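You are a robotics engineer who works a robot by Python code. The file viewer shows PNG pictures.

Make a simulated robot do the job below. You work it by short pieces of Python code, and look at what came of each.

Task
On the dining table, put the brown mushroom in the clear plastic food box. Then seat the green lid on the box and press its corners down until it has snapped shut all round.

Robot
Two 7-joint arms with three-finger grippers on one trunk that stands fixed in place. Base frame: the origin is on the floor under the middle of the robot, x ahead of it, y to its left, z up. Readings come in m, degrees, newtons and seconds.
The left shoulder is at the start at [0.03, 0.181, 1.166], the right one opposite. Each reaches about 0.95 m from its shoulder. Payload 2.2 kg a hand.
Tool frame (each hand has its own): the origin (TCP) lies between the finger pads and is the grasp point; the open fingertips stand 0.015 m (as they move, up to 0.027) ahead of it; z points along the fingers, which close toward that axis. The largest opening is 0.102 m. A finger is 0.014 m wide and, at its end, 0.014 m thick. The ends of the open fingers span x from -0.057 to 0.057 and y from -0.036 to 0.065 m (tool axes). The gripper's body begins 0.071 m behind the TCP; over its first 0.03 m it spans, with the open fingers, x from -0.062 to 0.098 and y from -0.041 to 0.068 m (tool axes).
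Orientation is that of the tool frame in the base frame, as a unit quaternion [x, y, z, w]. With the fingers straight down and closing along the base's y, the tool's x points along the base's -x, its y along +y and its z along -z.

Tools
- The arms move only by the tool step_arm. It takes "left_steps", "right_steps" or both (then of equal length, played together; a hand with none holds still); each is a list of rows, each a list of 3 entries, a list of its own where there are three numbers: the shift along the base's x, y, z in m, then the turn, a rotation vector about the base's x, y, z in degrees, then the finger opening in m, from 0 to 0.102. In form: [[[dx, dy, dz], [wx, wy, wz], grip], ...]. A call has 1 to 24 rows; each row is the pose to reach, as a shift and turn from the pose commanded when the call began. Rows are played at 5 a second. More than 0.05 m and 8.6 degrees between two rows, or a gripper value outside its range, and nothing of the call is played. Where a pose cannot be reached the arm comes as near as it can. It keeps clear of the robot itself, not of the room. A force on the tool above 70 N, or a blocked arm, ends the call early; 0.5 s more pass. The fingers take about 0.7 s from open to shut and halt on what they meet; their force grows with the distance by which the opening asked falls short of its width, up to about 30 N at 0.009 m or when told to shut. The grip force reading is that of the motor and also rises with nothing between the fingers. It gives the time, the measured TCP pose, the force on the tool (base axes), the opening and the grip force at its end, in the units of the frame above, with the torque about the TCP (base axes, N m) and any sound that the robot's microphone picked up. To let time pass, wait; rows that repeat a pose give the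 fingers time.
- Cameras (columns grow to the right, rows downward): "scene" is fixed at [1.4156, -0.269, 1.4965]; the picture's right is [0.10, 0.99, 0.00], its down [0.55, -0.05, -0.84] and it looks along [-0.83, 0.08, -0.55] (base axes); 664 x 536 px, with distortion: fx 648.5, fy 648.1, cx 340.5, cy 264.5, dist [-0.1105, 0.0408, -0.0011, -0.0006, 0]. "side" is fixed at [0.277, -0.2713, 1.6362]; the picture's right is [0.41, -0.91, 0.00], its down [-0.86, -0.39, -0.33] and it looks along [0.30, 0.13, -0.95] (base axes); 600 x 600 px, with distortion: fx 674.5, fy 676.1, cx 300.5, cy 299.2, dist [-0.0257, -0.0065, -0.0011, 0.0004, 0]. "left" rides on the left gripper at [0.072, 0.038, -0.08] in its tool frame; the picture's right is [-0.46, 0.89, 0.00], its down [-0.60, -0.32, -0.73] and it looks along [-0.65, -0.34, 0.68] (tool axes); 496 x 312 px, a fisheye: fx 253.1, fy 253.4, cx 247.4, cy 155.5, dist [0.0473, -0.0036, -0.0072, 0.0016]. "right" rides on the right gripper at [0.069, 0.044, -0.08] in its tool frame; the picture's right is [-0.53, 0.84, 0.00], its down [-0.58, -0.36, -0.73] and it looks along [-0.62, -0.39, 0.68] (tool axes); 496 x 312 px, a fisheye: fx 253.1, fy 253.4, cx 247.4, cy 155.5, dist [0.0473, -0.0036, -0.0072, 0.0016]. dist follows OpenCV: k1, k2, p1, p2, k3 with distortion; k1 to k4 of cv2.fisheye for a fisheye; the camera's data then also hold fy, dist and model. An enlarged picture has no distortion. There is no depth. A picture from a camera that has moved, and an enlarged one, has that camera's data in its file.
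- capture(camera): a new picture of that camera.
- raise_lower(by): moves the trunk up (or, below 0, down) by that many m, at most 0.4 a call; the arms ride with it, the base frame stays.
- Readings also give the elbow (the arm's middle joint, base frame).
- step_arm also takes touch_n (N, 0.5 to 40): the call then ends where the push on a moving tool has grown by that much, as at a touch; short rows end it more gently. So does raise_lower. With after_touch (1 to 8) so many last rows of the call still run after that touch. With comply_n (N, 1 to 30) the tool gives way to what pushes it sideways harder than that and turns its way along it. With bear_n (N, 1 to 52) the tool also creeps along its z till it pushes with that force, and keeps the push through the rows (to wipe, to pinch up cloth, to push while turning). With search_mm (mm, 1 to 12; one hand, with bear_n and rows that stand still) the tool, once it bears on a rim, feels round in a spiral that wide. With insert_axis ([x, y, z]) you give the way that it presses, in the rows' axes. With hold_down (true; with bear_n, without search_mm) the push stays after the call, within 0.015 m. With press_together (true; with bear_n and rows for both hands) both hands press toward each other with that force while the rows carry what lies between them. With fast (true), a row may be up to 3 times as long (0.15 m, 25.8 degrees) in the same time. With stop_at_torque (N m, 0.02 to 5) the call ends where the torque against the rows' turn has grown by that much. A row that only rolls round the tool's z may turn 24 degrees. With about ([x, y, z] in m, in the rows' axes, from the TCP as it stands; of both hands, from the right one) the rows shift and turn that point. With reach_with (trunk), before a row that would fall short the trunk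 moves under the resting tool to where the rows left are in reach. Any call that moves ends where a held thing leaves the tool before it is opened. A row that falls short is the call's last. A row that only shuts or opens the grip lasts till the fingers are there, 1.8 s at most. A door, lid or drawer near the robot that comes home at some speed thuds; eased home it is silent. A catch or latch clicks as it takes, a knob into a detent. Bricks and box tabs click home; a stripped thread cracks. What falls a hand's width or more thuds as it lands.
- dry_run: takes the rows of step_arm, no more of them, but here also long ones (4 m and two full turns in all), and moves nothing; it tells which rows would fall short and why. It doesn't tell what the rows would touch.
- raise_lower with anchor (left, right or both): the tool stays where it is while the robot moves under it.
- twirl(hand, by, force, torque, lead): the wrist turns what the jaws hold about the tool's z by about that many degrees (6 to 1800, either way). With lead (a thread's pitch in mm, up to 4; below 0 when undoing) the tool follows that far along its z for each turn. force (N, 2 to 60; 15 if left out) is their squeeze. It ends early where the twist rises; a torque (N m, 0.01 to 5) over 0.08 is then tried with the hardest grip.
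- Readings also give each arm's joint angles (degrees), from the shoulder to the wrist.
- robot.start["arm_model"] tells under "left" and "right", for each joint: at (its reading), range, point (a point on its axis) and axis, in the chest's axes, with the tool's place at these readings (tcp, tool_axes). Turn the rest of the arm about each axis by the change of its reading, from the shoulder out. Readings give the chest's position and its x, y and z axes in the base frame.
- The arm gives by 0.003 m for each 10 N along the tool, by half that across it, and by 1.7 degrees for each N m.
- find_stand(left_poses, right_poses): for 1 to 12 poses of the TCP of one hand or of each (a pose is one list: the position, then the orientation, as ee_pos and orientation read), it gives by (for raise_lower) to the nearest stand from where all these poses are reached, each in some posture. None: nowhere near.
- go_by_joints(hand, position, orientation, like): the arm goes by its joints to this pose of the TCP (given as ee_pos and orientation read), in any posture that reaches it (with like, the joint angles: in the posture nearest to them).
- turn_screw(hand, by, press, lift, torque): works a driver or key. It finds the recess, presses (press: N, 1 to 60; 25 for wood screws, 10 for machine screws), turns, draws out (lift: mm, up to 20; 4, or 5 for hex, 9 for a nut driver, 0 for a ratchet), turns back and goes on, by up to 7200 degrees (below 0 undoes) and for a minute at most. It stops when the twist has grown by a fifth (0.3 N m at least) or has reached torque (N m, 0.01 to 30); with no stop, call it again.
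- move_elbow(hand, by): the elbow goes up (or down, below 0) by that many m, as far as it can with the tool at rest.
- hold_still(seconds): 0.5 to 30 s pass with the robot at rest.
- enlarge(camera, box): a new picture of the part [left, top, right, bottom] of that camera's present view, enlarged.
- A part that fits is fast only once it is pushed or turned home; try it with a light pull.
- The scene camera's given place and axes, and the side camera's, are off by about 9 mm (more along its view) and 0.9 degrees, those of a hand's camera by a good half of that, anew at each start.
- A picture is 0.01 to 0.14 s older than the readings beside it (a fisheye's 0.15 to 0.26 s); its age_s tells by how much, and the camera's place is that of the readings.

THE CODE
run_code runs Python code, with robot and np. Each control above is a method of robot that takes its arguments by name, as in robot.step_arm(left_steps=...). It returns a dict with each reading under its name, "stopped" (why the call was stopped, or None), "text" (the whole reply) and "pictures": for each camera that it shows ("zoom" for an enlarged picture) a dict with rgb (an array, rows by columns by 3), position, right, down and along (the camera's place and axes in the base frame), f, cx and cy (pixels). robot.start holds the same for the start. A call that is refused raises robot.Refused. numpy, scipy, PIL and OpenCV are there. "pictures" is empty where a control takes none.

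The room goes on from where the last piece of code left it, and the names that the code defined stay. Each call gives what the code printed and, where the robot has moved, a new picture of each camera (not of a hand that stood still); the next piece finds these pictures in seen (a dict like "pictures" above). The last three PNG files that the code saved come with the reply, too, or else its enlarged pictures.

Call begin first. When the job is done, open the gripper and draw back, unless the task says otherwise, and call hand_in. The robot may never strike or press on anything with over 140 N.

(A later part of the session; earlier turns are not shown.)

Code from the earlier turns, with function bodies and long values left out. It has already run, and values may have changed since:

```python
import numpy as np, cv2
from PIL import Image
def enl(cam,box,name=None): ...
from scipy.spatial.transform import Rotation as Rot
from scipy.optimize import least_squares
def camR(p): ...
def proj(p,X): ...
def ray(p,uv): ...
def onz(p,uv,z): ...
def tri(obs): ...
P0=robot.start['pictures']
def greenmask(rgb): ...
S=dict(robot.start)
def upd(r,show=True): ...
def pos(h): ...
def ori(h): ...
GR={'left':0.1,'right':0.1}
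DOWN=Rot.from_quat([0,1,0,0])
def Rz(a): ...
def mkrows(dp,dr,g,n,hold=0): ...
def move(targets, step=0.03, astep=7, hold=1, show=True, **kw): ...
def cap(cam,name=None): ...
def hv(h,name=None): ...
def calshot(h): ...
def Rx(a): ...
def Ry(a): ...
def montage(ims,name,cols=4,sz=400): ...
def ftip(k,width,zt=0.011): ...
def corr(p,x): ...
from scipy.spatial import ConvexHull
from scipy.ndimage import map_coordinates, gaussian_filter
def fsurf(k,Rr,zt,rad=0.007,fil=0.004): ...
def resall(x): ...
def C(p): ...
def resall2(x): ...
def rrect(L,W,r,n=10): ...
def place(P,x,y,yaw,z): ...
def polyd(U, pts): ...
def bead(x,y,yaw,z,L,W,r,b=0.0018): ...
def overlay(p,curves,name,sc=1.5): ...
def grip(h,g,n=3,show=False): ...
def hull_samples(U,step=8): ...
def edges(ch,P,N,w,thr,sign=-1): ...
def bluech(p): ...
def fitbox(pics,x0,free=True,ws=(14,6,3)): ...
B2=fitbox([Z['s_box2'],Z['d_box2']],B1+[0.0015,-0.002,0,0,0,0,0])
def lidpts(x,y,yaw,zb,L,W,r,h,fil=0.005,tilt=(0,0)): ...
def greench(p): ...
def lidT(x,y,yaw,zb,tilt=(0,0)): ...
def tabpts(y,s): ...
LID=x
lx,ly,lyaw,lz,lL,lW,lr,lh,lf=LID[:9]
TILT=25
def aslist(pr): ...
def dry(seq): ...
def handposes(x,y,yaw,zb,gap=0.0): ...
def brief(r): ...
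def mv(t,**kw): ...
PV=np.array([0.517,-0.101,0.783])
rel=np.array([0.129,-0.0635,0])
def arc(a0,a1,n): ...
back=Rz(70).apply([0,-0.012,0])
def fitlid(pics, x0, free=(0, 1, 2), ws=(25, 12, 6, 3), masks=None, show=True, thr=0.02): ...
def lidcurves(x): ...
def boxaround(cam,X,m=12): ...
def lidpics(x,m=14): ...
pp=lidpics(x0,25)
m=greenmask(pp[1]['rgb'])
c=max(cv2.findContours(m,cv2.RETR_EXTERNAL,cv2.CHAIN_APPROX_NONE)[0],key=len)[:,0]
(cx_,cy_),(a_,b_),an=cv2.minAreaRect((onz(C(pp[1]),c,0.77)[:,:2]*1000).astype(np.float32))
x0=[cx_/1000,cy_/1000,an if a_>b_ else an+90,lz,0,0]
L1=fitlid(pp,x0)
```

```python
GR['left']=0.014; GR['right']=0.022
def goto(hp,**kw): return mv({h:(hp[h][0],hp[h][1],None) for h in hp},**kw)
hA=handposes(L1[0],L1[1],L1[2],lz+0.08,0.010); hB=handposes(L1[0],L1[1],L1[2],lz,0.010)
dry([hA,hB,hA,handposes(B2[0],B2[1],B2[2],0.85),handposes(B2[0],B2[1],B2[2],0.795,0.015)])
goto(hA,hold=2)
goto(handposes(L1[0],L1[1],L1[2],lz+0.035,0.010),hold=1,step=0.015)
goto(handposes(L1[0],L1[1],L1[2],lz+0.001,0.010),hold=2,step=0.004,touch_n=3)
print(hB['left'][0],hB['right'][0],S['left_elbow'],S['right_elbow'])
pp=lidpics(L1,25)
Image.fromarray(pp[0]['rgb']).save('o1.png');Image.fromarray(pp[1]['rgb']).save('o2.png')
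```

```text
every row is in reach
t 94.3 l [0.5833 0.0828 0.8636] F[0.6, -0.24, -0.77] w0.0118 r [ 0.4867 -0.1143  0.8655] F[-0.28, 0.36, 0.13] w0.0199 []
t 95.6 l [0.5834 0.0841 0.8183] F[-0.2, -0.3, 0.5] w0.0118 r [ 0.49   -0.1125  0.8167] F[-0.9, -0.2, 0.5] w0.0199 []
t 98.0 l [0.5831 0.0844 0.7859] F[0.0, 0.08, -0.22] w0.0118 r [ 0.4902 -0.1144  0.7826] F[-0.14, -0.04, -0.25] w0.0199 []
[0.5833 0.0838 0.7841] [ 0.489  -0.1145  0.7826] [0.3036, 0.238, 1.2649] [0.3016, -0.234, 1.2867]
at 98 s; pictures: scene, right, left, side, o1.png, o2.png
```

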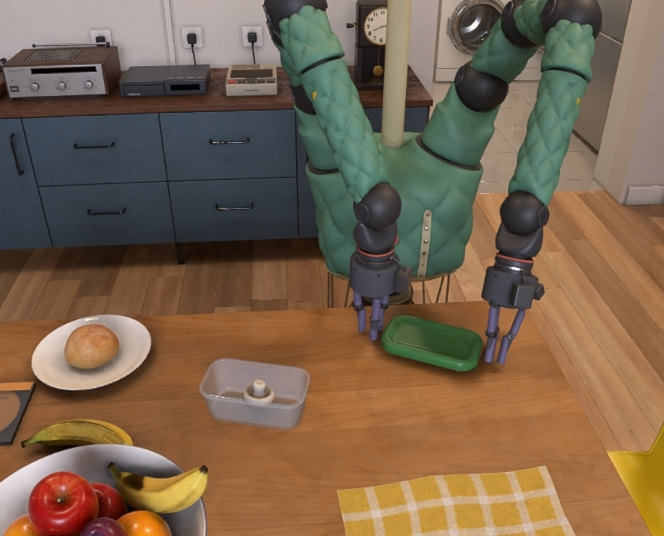

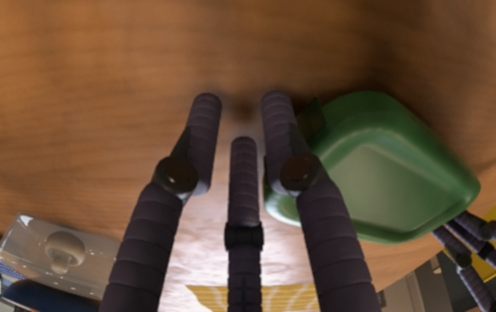

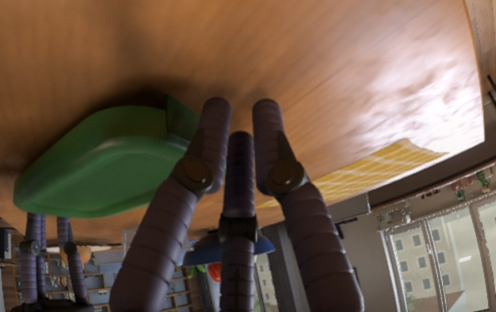

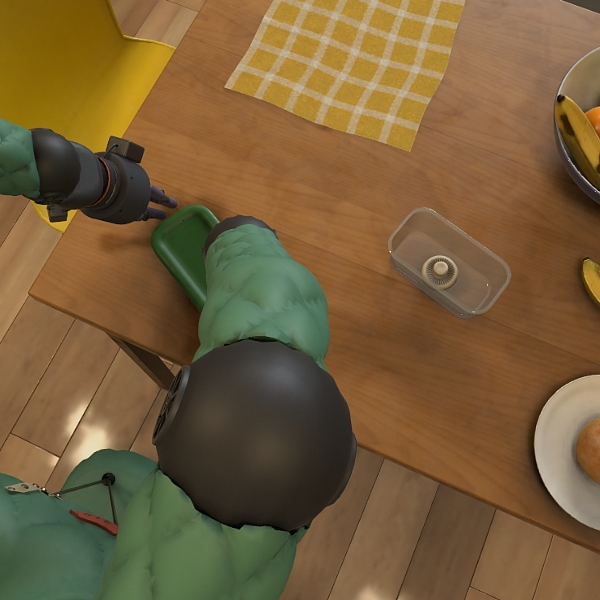

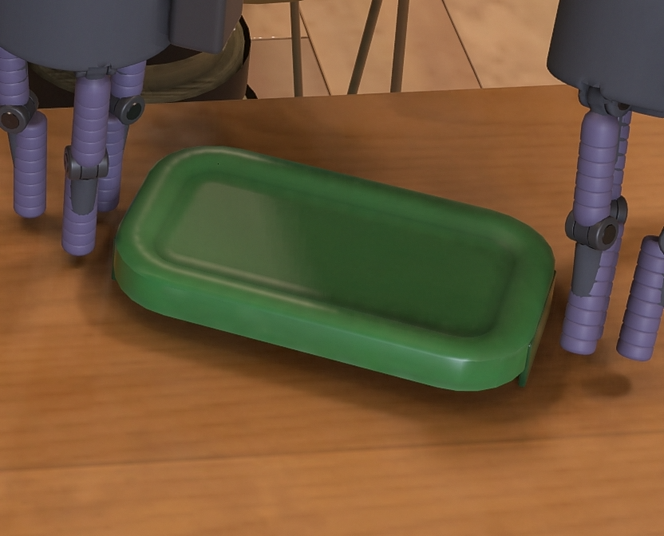

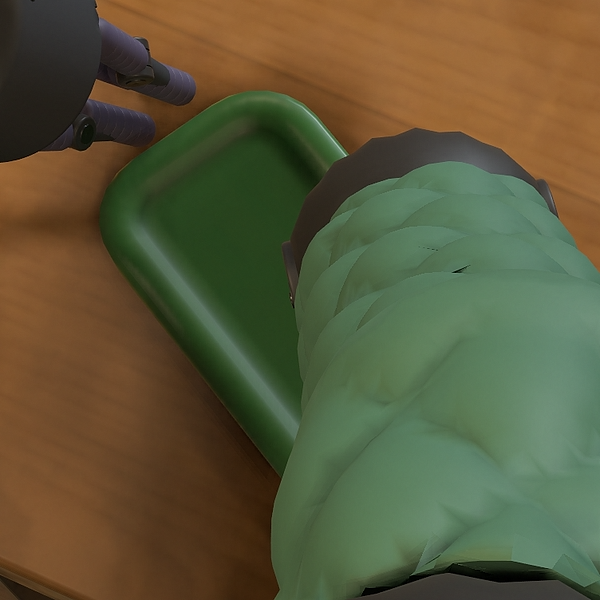

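```python
brief(upd(robot.move_elbow(hand='right',by=-0.10),False)); print(S['right_elbow'],S['right_joint angles'],S['left_joint angles'])
goto(handposes(L1[0],L1[1],L1[2],lz,0.004),hold=2,step=0.002,touch_n=3)
goto(handposes(L1[0],L1[1],L1[2],lz,0.001),hold=2,step=0.001,touch_n=3)
hB=handposes(L1[0],L1[1],L1[2],lz,0.001)
for h in hB: print(h,Rz(-L1[2]).apply(pos(h)-hB[h][0]),(ori(h)*hB[h][1].inv()).as_rotvec(degrees=True))
pp=lidpics(L1,25)
Image.fromarray(pp[0]['rgb']).save('o1.png');Image.fromarray(pp[1]['rgb']).save('o2.png')
```

```text
t 100.4 l [0.583  0.0843 0.7856] F[-0.7, 0.0, 0.2] w0.0118 r [ 0.4906 -0.1142  0.7821] F[0.0, -0.4, 0.3] w0.0199 []
[0.2059, -0.2116, 1.1968] [-5.7, -1.5, 95.4, 38.9, -25.7, 52.0, -10.2] [-3.2, 27.9, 37.7, 87.2, -58.5, 10.1, 28.2]
t 101.9 l [0.5806 0.0793 0.7842] F[0.28, -0.1, -0.16] w0.0118 r [ 0.4923 -0.1096  0.7821] F[-0.24, -0.21, -0.22] w0.0199 []
t 103.3 l [0.5797 0.0771 0.7844] F[0.32, -0.47, -0.15] w0.0118 r [ 0.4921 -0.1057  0.7835] F[0.18, -0.15, -0.1] w0.0199 []
left [0.0014 0.0001 0.0003] [-0.4045 -0.3427 -0.0528]
right [0.0002 0.0013 0.0009] [0.     0.     0.0112]
at 103 s; pictures: scene, right, left, side, o1.png, o2.png
```

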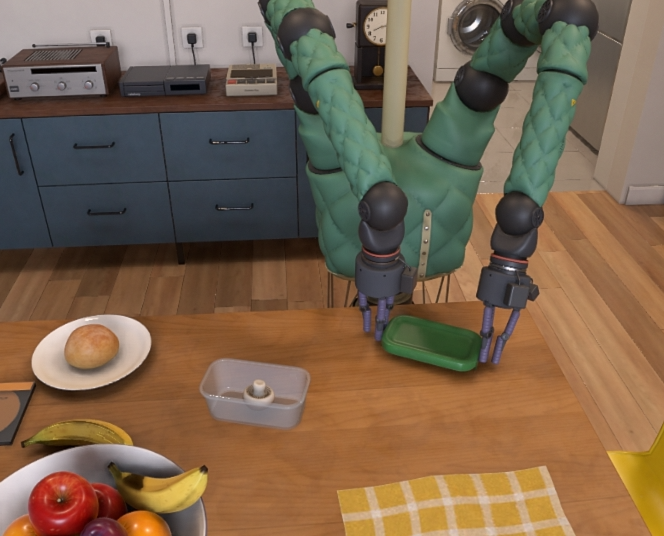

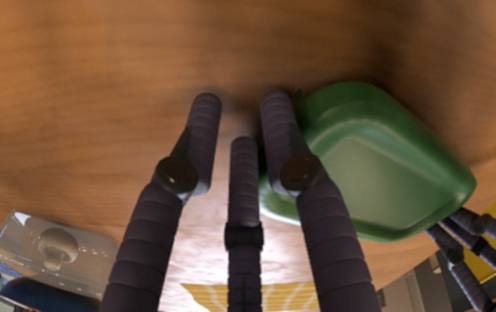

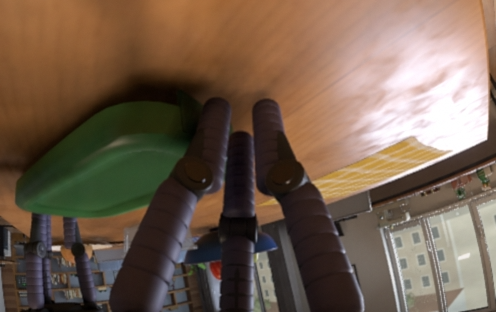

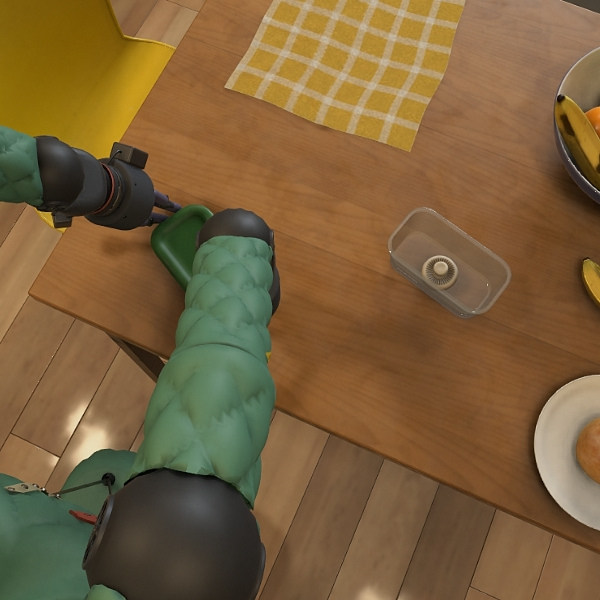

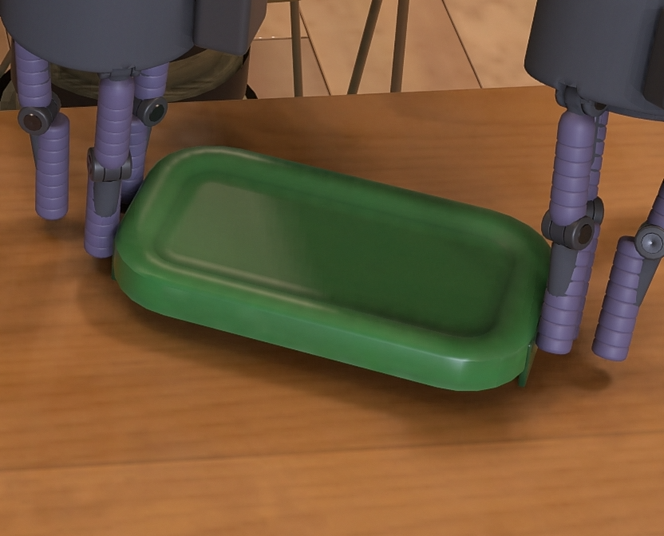

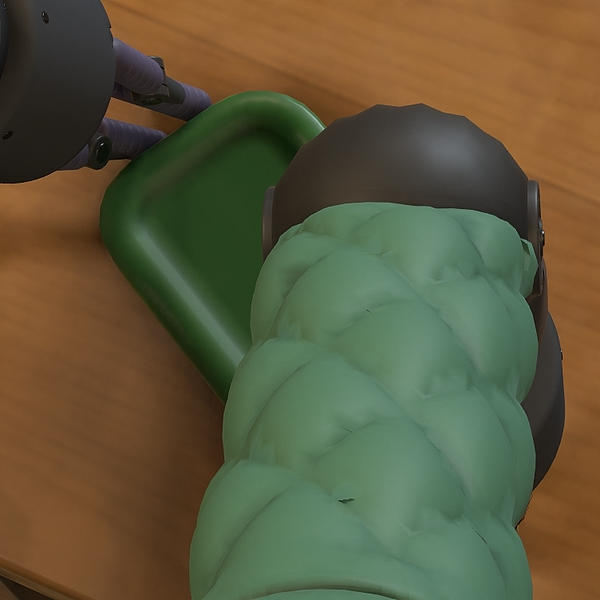

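```python
brief(upd(robot.move_elbow(hand='right',by=0.08),False)); print(S['right_elbow'],S['right_joint angles'])
def both(d=(0,0,0),w=(0,0,0),n=4,hold=1,bear=7,about=None,show=False,**kw):
    d=np.array(d,float); w=np.array(w,float)
    if about is None: about=(pos('left')-pos('right'))/2
    a={h+'_steps':mkrows(d,w,GR[h],n,hold) for h in('left','right')}
    if bear: a.update(bear_n=bear,press_together=True)
    r=upd(robot.step_arm(**a,about=list(map(float,about)),**kw),show); brief(r); print('   span',np.linalg.norm(pos('left')-pos('right')).round(4),S['left_grip_force'],S['right_grip_force']); return r
r=both(n=6,hold=0,show=True)
pp=lidpics(L1,25)
Image.fromarray(pp[0]['rgb']).save('o1.png');Image.fromarray(pp[1]['rgb']).save('o2.png')
```

```text
t 105.9 l [0.5797 0.0771 0.7842] F[-0.4, 0.1, 0.3] w0.0118 r [ 0.4922 -0.1055  0.7834] F[-0.1, -0.6, 0.4] w0.0199 []
[0.3207, -0.2272, 1.293] [-6.7, 42.0, 8.1, 107.1, -40.5, 31.6, 10.3]
clock: 107.3 | left_ee_pos: [0.5805, 0.0754, 0.7851] | left_orientation: [0.232, 0.947, -0.052, 0.215] | left_force: [2.4, 5.8, -0.9] | left_mean force: [2.85, 5.78, -0.01] | left_wrist_torque: [0.09, -0.07, 0.01] | left_gripper_width: 0.0111 | left_grip_force: 0.1 | right_ee_pos: [0.4929, -0.1045, 0.7847] | right_orientation: [-0.281, 0.96, -0.001, -0.002] | right_force: [-3.4, -5.9, 2.2] | right_mean force: [-2.39, -5.74, 1.39] | right_wrist_torque: [-0.06, -0.03, -0.05] | right_gripper_width: 0.0199 | right_grip_force: 0.0 | left joints allow a turn about the tool's z of: [240.0, -180.0] | right joints allow a turn about the tool's z of: [160.0, -180.0]
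t 107.3 l [0.5805 0.0754 0.7851] F[2.85, 5.78, -0.01] w0.0111 r [ 0.4929 -0.1045  0.7847] F[-2.39, -5.74, 1.39] w0.0199 []
   span 0.2001 0.1 0.0
at 107 s; pictures: scene, side, o1.png, o2.png
```

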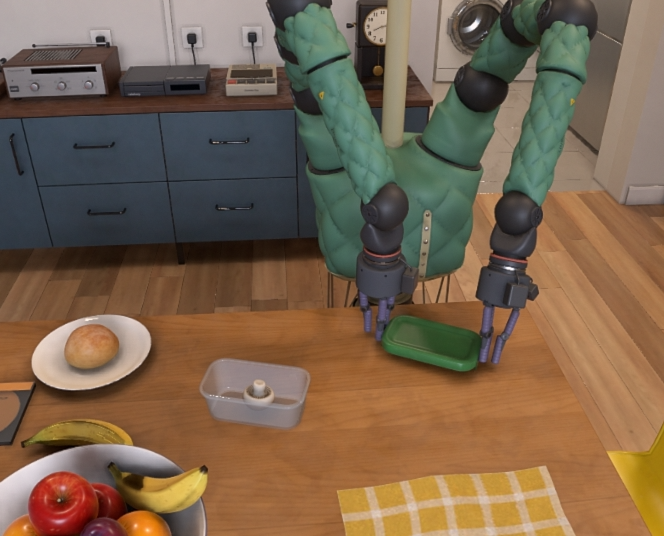

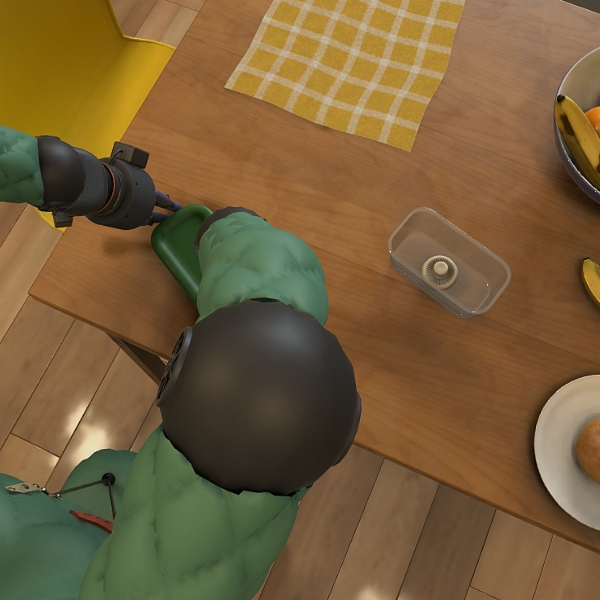

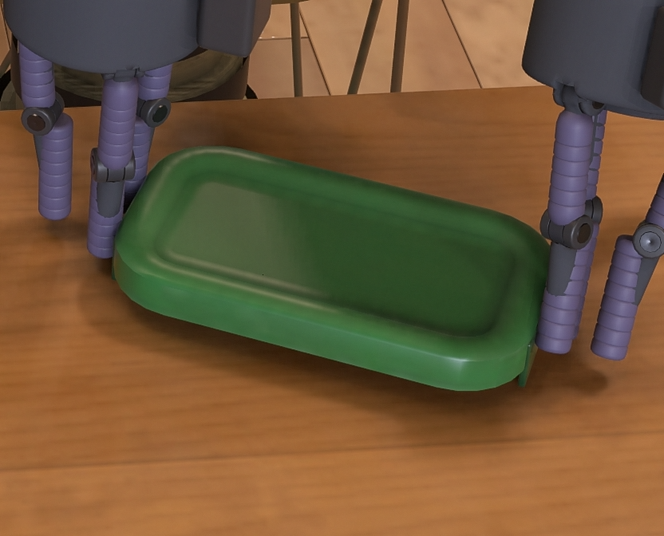

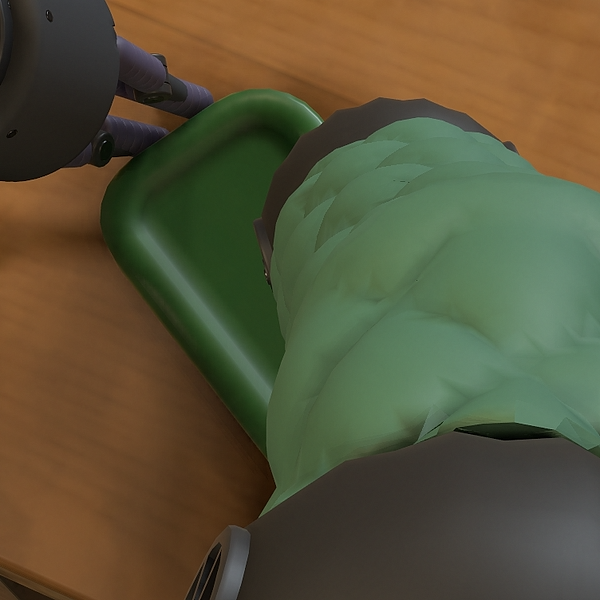

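```python
r=both(d=(0,0,0.015),n=8,hold=2,bear=8)
x=L1.copy(); x[3]+=0.015
pp=lidpics(x,20)
L2=fitlid(pp[:1],x,free=(0,1,2,3),ws=(12,6,3)); L2b=fitlid(pp[:1],L2,free=range(6),ws=(4,3))
overlay(C(pp[0]),lidcurves(L2b),'o1'); overlay(C(pp[1]),lidcurves(L2b),'o2')
```

```text
t 109.5 l [0.5806 0.0751 0.7988] F[2.95, 7.19, 0.0] w0.0111 r [ 0.4924 -0.104   0.7983] F[-3.06, -7.52, 0.2] w0.0198 []
   span 0.1996 0.0 0.1
lid [ 0.5429 -0.0176 62.4342  0.7795  0.      0.    ] [151] 0.25
lid [ 0.5328 -0.014  62.4016  0.7712  0.482   0.7552] [152] 0.21
at 110 s; pictures: scene, right, left, side, o1.png, o2.png
```

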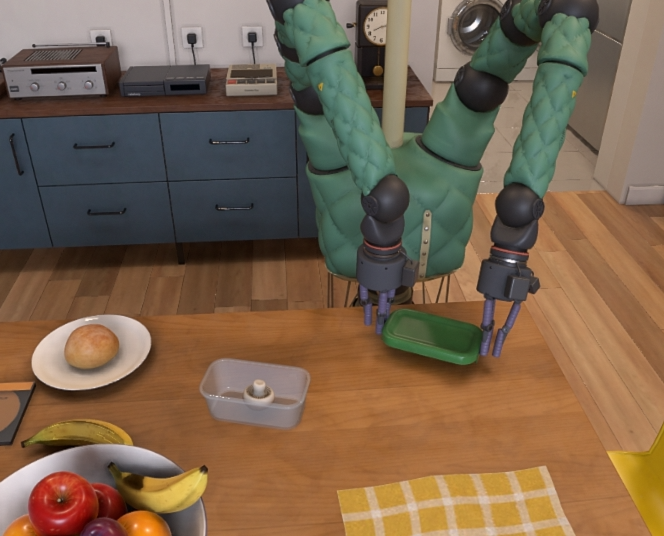

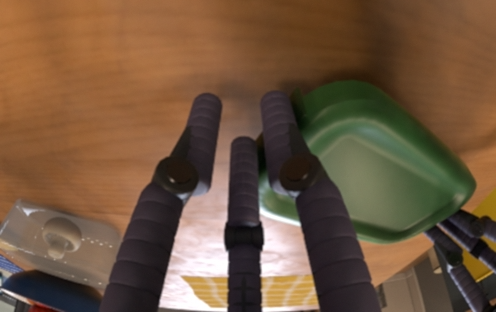

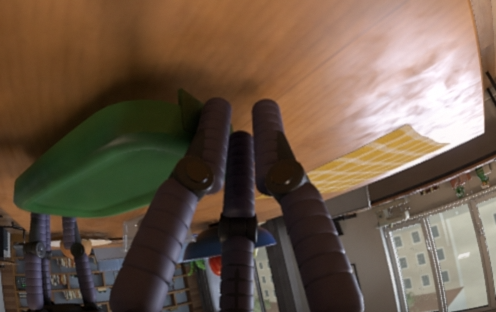

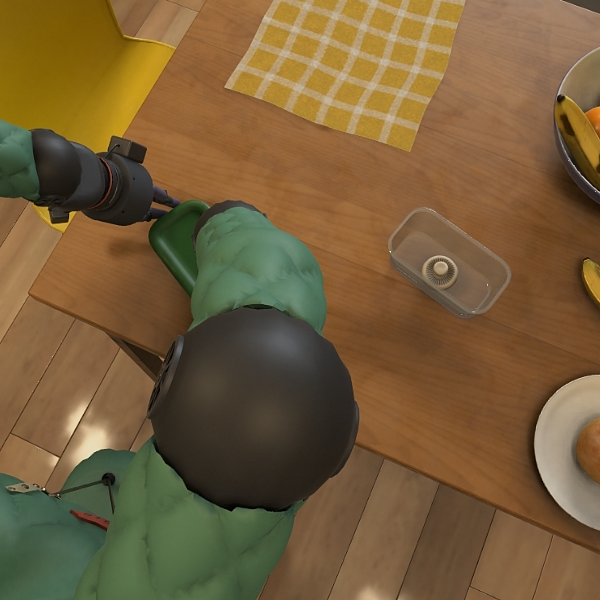

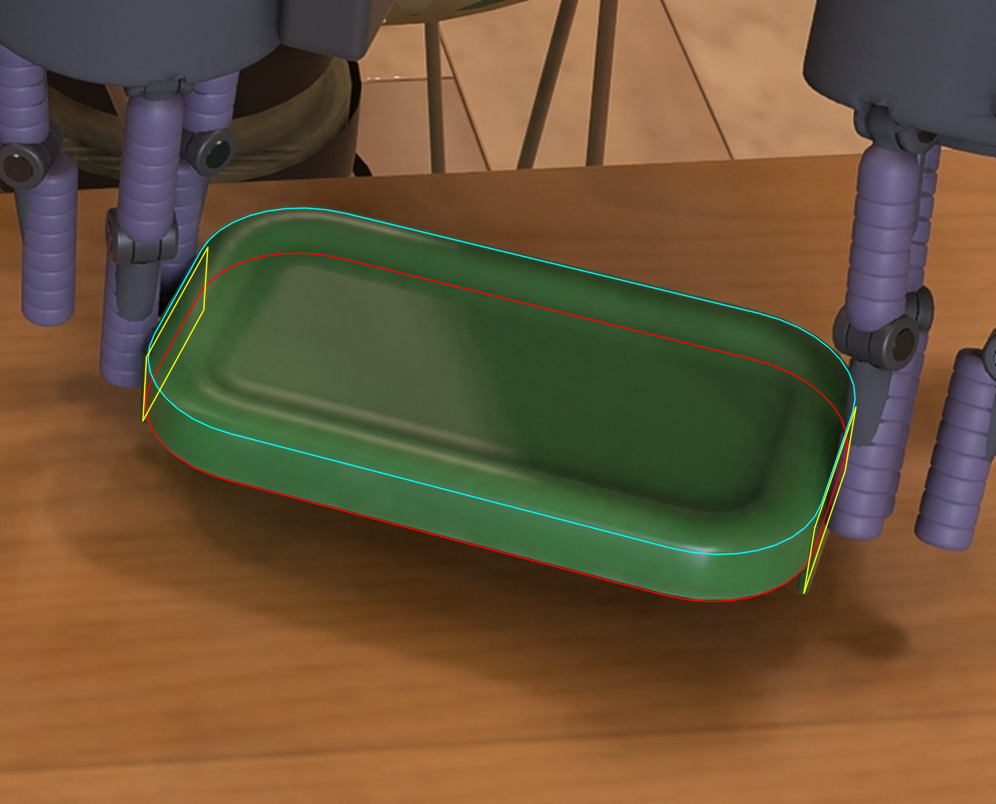

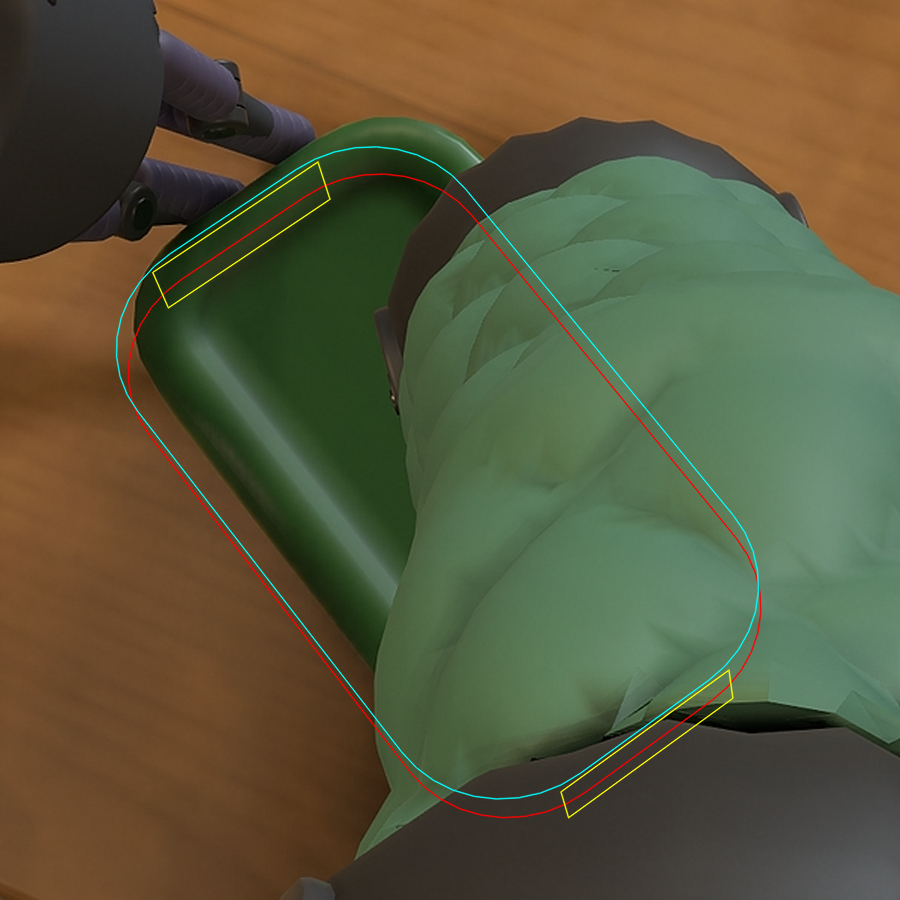

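```python
msk=[None,lambda P:((P[:,0]<235)|((P[:,0]<305)&(P[:,1]<120)))]
x=L1.copy(); x[3]+=0.014
L2=fitlid(pp,x,free=range(6),ws=(6,4,3),masks=msk)
def handframe():
    l,r=pos('left'),pos('right'); ex=(l-r)/np.linalg.norm(l-r)
    up=(ori('right').apply([0,0,-1])+ (ori('left')*(Rx(-TILT)*Rz(-90)*DOWN).inv()).apply([0,0,1]))/2
    ey=np.cross(up,ex); ey/=np.linalg.norm(ey); return (l+r)/2,Rot.from_matrix(np.c_[ex,ey,np.cross(ex,ey)])
def lidR(x): return Rot.from_rotvec([x[4],x[5],0],degrees=True)*Rz(x[2])
def setinhand(x):
    global INH
    o,R=handframe(); INH=(R.inv().apply(np.array([x[0],x[1],x[3]])-o),R.inv()*lidR(x)); print('in hand',INH[0],INH[1].as_rotvec(degrees=True))
def lidpred():
    o,R=handframe(); p=o+R.apply(INH[0]); RR=R*INH[1]; z=RR.apply([0,0,1]); t=np.degrees(np.cross([0,0,1],z))
    e=(Rot.from_rotvec(t,degrees=True).inv()*RR).apply([1,0,0])
    return np.array([p[0],p[1],np.degrees(np.arctan2(e[1],e[0])),p[2],t[0],t[1]])
setinhand(L2); print(lidpred())
def lidto(tgt,cur=None,step=0.012,n=None,hold=2,bear=8,**kw):
    cur=lidpred() if cur is None else cur
    c=np.array([cur[0],cur[1],cur[3]]); d=np.array([tgt[0],tgt[1],tgt[3]])-c
    w=(lidR(tgt)*lidR(cur).inv()).as_rotvec(degrees=True)
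    if n is None: n=int(min(24-hold,max(2,np.ceil(np.linalg.norm(d)/step),np.ceil(np.linalg.norm(w)/2))))
    r=both(d,w,n=n,hold=hold,bear=bear,about=c-pos('right'),**kw); print('   pred',lidpred()); return r
lidto([L2[0],L2[1],L2[2],0.845,0,0],step=0.008,hold=1)
mid=[(L2[0]+B2[0])/2,(L2[1]+B2[1])/2+0.02,70,0.845,0,0]
lidto(mid,step=0.009)
x=lidpred(); pp=lidpics(x,20)
overlay(C(pp[0]),lidcurves(x),'o1'); overlay(C(pp[1]),lidcurves(x),'o2')
```

```text
lid [ 0.5399 -0.017  62.4862  0.7773  0.0806  0.3323] [148, 66] 0.24
in hand [-0.0009 -0.0041 -0.0213] [ 0.5651  0.2244 -1.2952]
[ 0.5399 -0.017  62.4862  0.7773  0.0806  0.3323]
t 112.0 l [0.5812 0.0745 0.8663] F[3.7, 7.5, -1.1] w0.0111 r [ 0.4927 -0.1047  0.8653] F[-3.3, -7.0, -0.1] w0.0198 []
   span 0.1999 0.0 0.2
   pred [ 0.5403 -0.0176 62.4224  0.8445  0.2281  0.3067]
t 116.1 l [ 0.6288 -0.0505  0.8673] F[1.12, 3.82, -0.53] w0.0111 r [ 0.5652 -0.2411  0.8671] F[-1.34, -3.6, -0.2] w0.0201 []
   span 0.2009 0.0 0.0
   pred [ 0.6009 -0.148  70.2503  0.846  -0.2125 -0.1283]
at 116 s; pictures: scene, right, left, side, o1.png, o2.png
```

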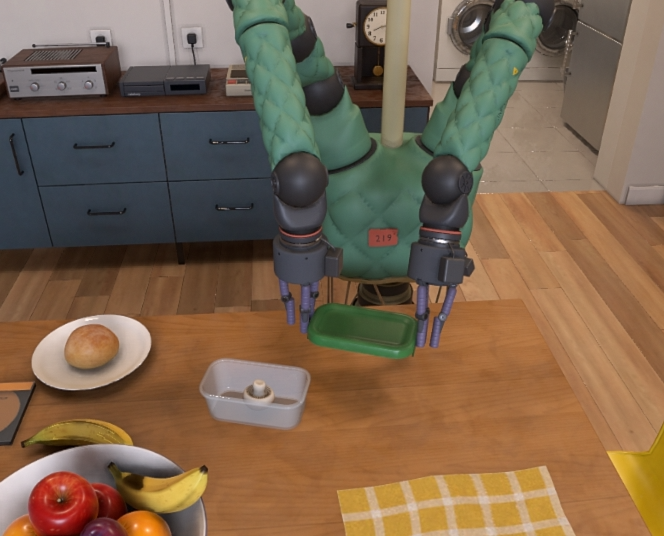

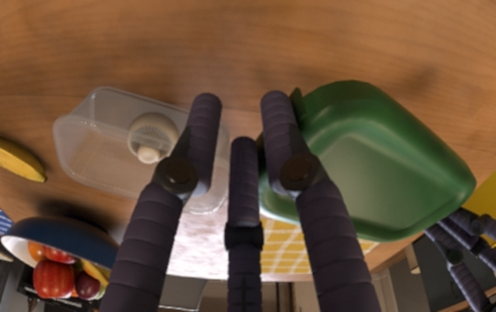

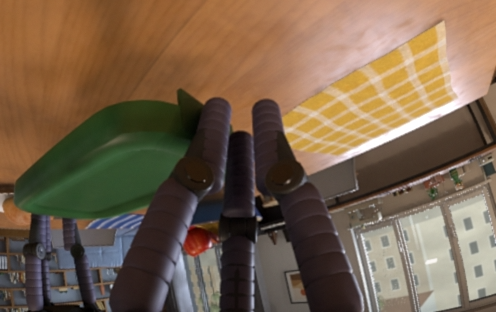

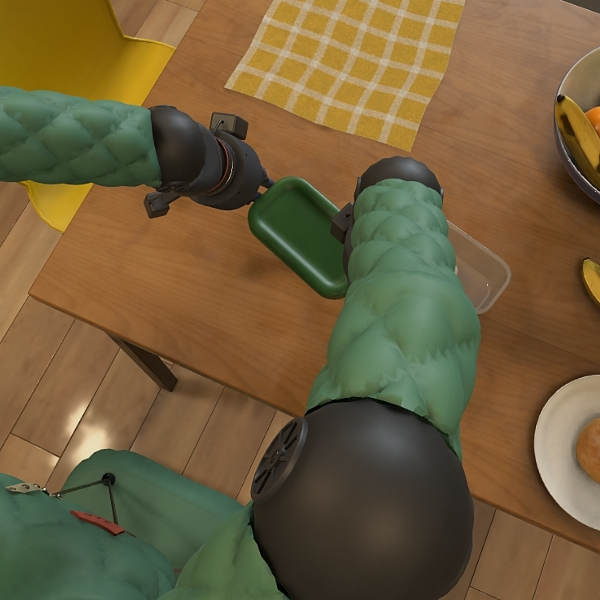

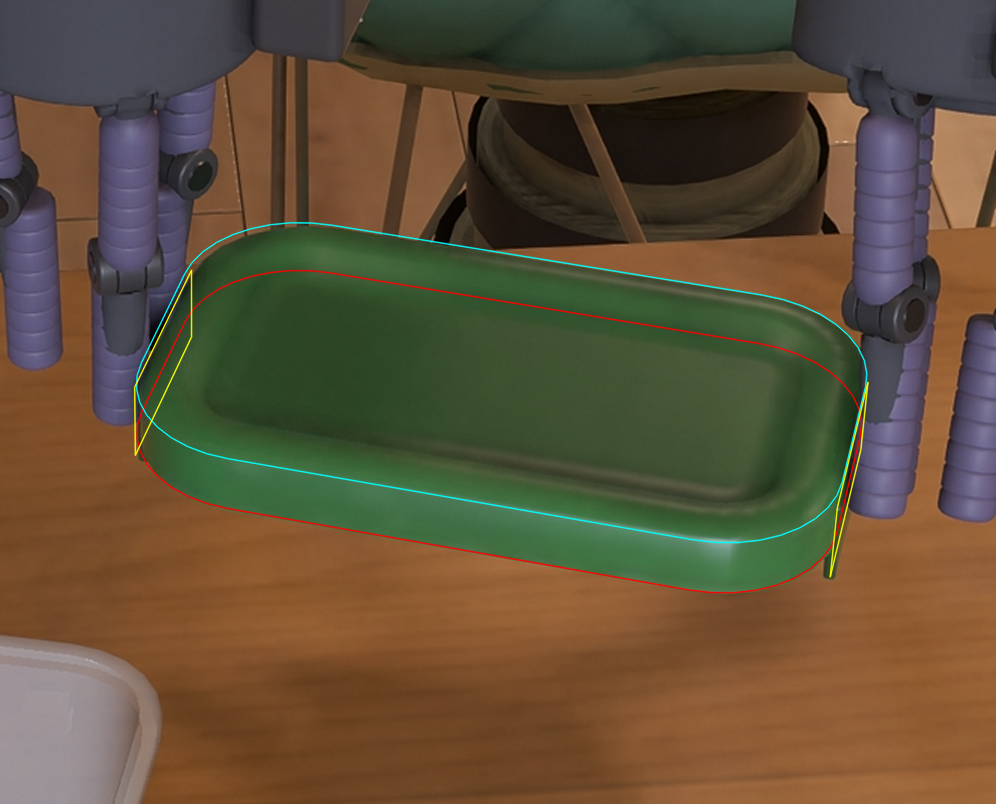

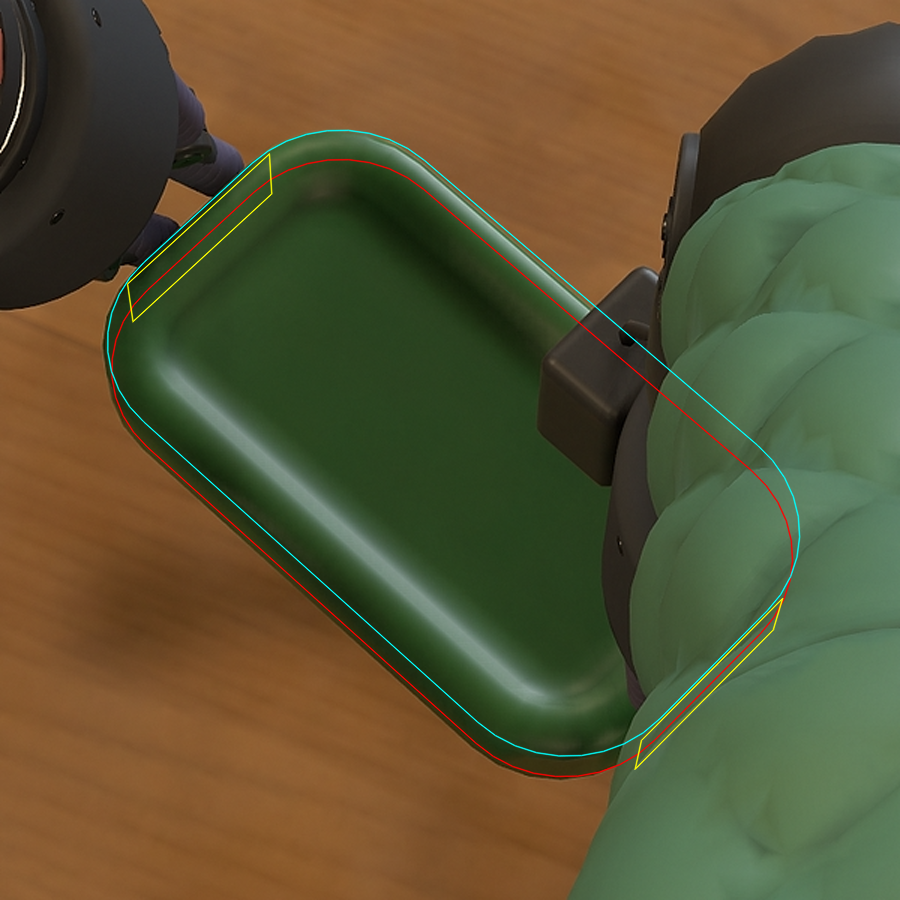

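```python
both(n=4,hold=0,bear=11)
x=lidpred(); pp=lidpics(x,20)
msk=[None,lambda P:((P[:,0]<380)|((P[:,0]<400)&(P[:,1]>450)))]
L3=fitlid(pp,x,free=range(6),ws=(8,4,3),masks=msk); print(x); setinhand(L3)
tg=np.array([B2[0],B2[1],B2[2],0.84,0,0])
for f_ in (0.33,0.66,1.0):
    lidto(L3+(tg-L3)*f_,step=0.007,bear=11)
x=lidpred(); pp=lidpics(x,25)
def boxcurves(B): return [(place(rrect(*B[4:7]),*B[:4]),(255,255,255))]
overlay(C(pp[0]),lidcurves(x)+boxcurves(B2),'o1'); overlay(C(pp[1]),lidcurves(x)+boxcurves(B2),'o2')
```

```text
t 117.1 l [ 0.629  -0.0509  0.8674] F[2.26, 8.74, -0.37] w0.0111 r [ 0.5653 -0.2408  0.8667] F[-2.5, -9.12, -0.18] w0.0201 []
   span 0.2003 0.0 0.1
lid [ 0.6009 -0.1473 70.1317  0.8449 -0.0559 -0.7256] [156, 122] 0.25
[ 0.601  -0.148  70.1599  0.8458 -0.043  -0.0723]
in hand [-0.0003 -0.0038 -0.0222] [-0.0561  0.0218 -1.3235]
t 119.8 l [ 0.6465 -0.1058  0.865 ] F[2.83, 10.01, -0.28] w0.011 r [ 0.5881 -0.2975  0.8658] F[-2.54, -9.97, -0.22] w0.0195 []
   span 0.2004 0.1 0.0
   pred [ 0.621  -0.2032 71.7347  0.8432 -0.4243 -0.5308]
t 122.2 l [ 0.6649 -0.1617  0.8637] F[2.83, 9.31, 0.1] w0.0106 r [ 0.6122 -0.3554  0.8634] F[-2.33, -9.45, -0.12] w0.0195 []
   span 0.2007 0.0 0.0
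   pred [ 0.6421 -0.2598 73.4563  0.8413  0.0219 -0.1603]
t 125.1 l [ 0.6823 -0.2215  0.8628] F[2.19, 9.87, 0.41] w0.0106 r [ 0.6351 -0.4135  0.862 ] F[-2.36, -9.95, -0.31] w0.0195 []
   span 0.1977 0.2 0.0
   pred [ 0.6622 -0.3186 74.8654  0.8402  0.2247  0.0371]
at 125 s; pictures: scene, right, left, side, o1.png, o2.png
```

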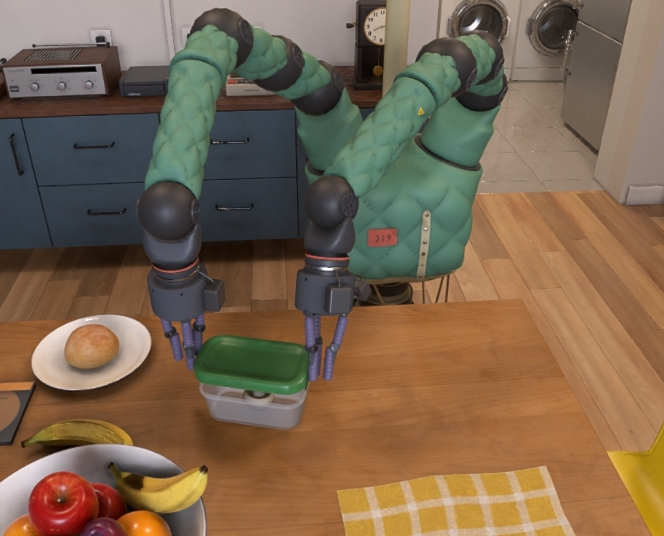

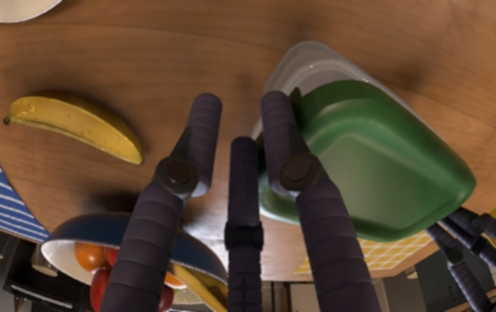

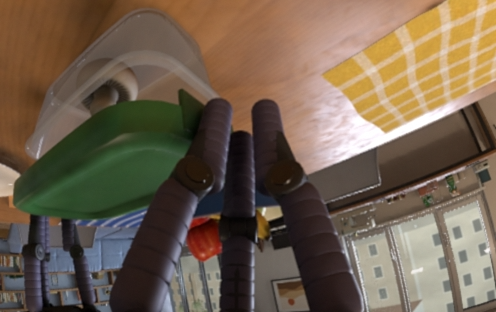

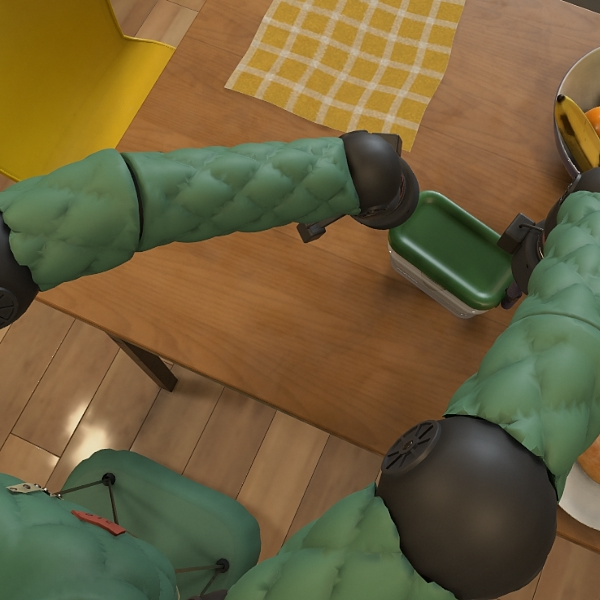

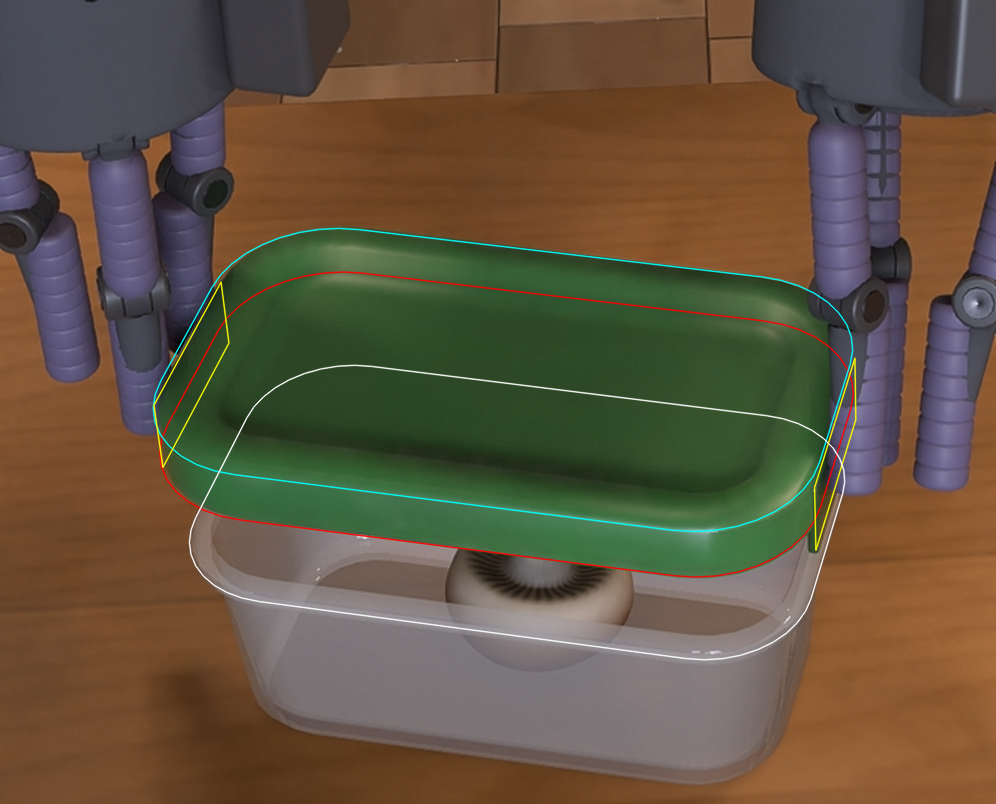

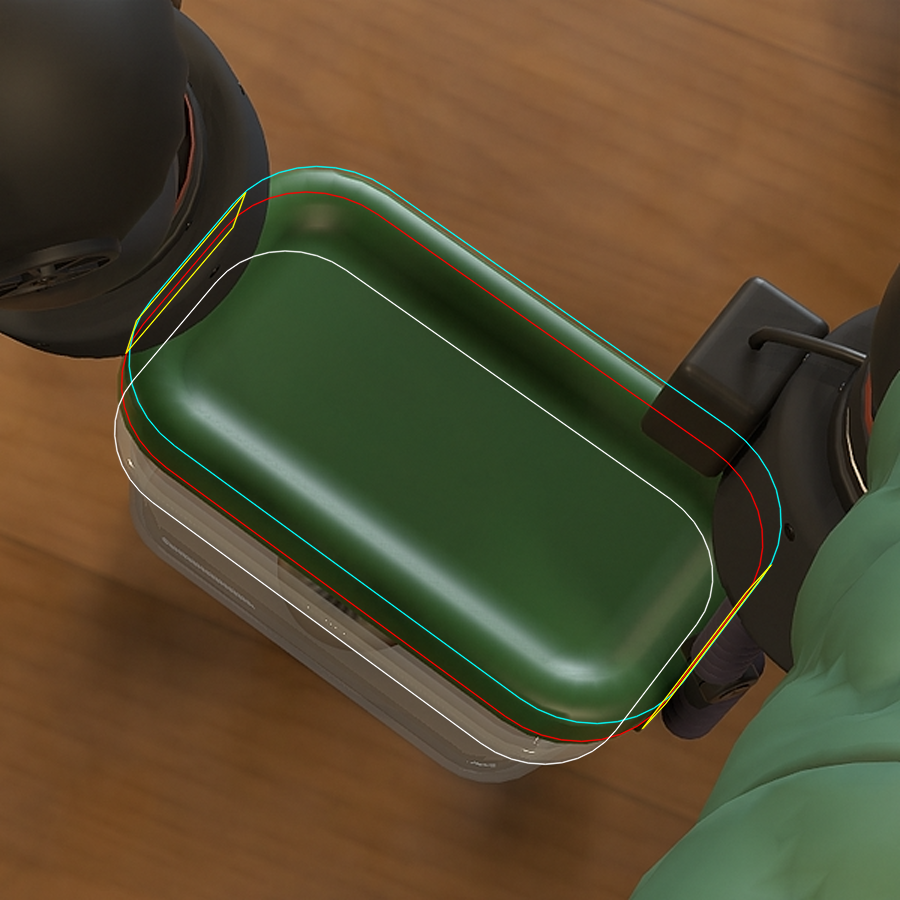

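```python
def automask(p):
    im=gaussian_filter(p['rgb'].astype(float),(1,1,0))
    def f(P):
        c=P.mean(0); h=ConvexHull(P); 
        N=h.equations[np.argmax(P@h.equations[:,:2].T+h.equations[:,2],1),:2]
        ok=np.ones(len(P),bool)
        for d in (7,12):
            O=P+d*N; r=map_coordinates(im[...,0],[O[:,1],O[:,0]],order=1,mode='nearest'); b=map_coordinates(im[...,2],[O[:,1],O[:,0]],order=1,mode='nearest'); g=map_coordinates(im[...,1],[O[:,1],O[:,0]],order=1,mode='nearest')
            ok&=(r>70)&(r>g)&(b<r*1.08)
        return ok
    return f
def measure(x=None,m=16,ws=(6,4,3),draw=True):
    x=lidpred() if x is None else x
    pp=lidpics(x,m); L=fitlid(pp,x,free=range(6),ws=ws,masks=[automask(p) for p in pp])
    Rb=Rz(-B2[2]); print('   rel to box: long,lat mm',(Rb.apply([L[0]-B2[0],L[1]-B2[1],0])[:2]*1000).round(2),'yaw',round(L[2]-B2[2],2),'zb',L[3].round(4),'roll,pitch',Rb.apply([L[4],L[5],0])[:2].round(2))
    if draw: overlay(C(pp[0]),lidcurves(L)+boxcurves(B2),'o1'); overlay(C(pp[1]),lidcurves(L)+boxcurves(B2),'o2')
    return L,pp
L,pp=measure(draw=False); setinhand(L)
tg=np.array([B2[0],B2[1],B2[2],0.825,0,0])
lidto(tg,step=0.003,bear=9)
L,pp=measure(); setinhand(L)
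```

```text
lid [ 0.6616 -0.318  74.706   0.8393 -0.0724 -0.1971] [147, 137] 0.25
   rel to box: long,lat mm [-0.49  0.38] yaw -0.2 zb 0.8393 roll,pitch [-0.21  0.02]
in hand [ 0.0001 -0.003  -0.0231] [-0.3575  0.2505 -1.4825]
t 126.7 l [ 0.6826 -0.2196  0.8471] F[2.3, 8.63, -0.03] w0.0106 r [ 0.6356 -0.4134  0.8479] F[-2.03, -8.54, -0.59] w0.0195 []
   span 0.1994 0.1 0.1
   pred [ 0.662  -0.3171 74.8861  0.8244 -0.5253 -0.1083]
lid [ 0.6623 -0.3172 74.8853  0.8252 -0.0813 -0.1658] [157, 133] 0.24
   rel to box: long,lat mm [ 0.38 -0.05] yaw -0.02 zb 0.8252 roll,pitch [-0.18  0.04]
in hand [ 0.0001 -0.0033 -0.0223] [-0.303  -0.1939 -1.4828]
at 127 s; pictures: scene, right, left, side, o1.png, o2.png
```

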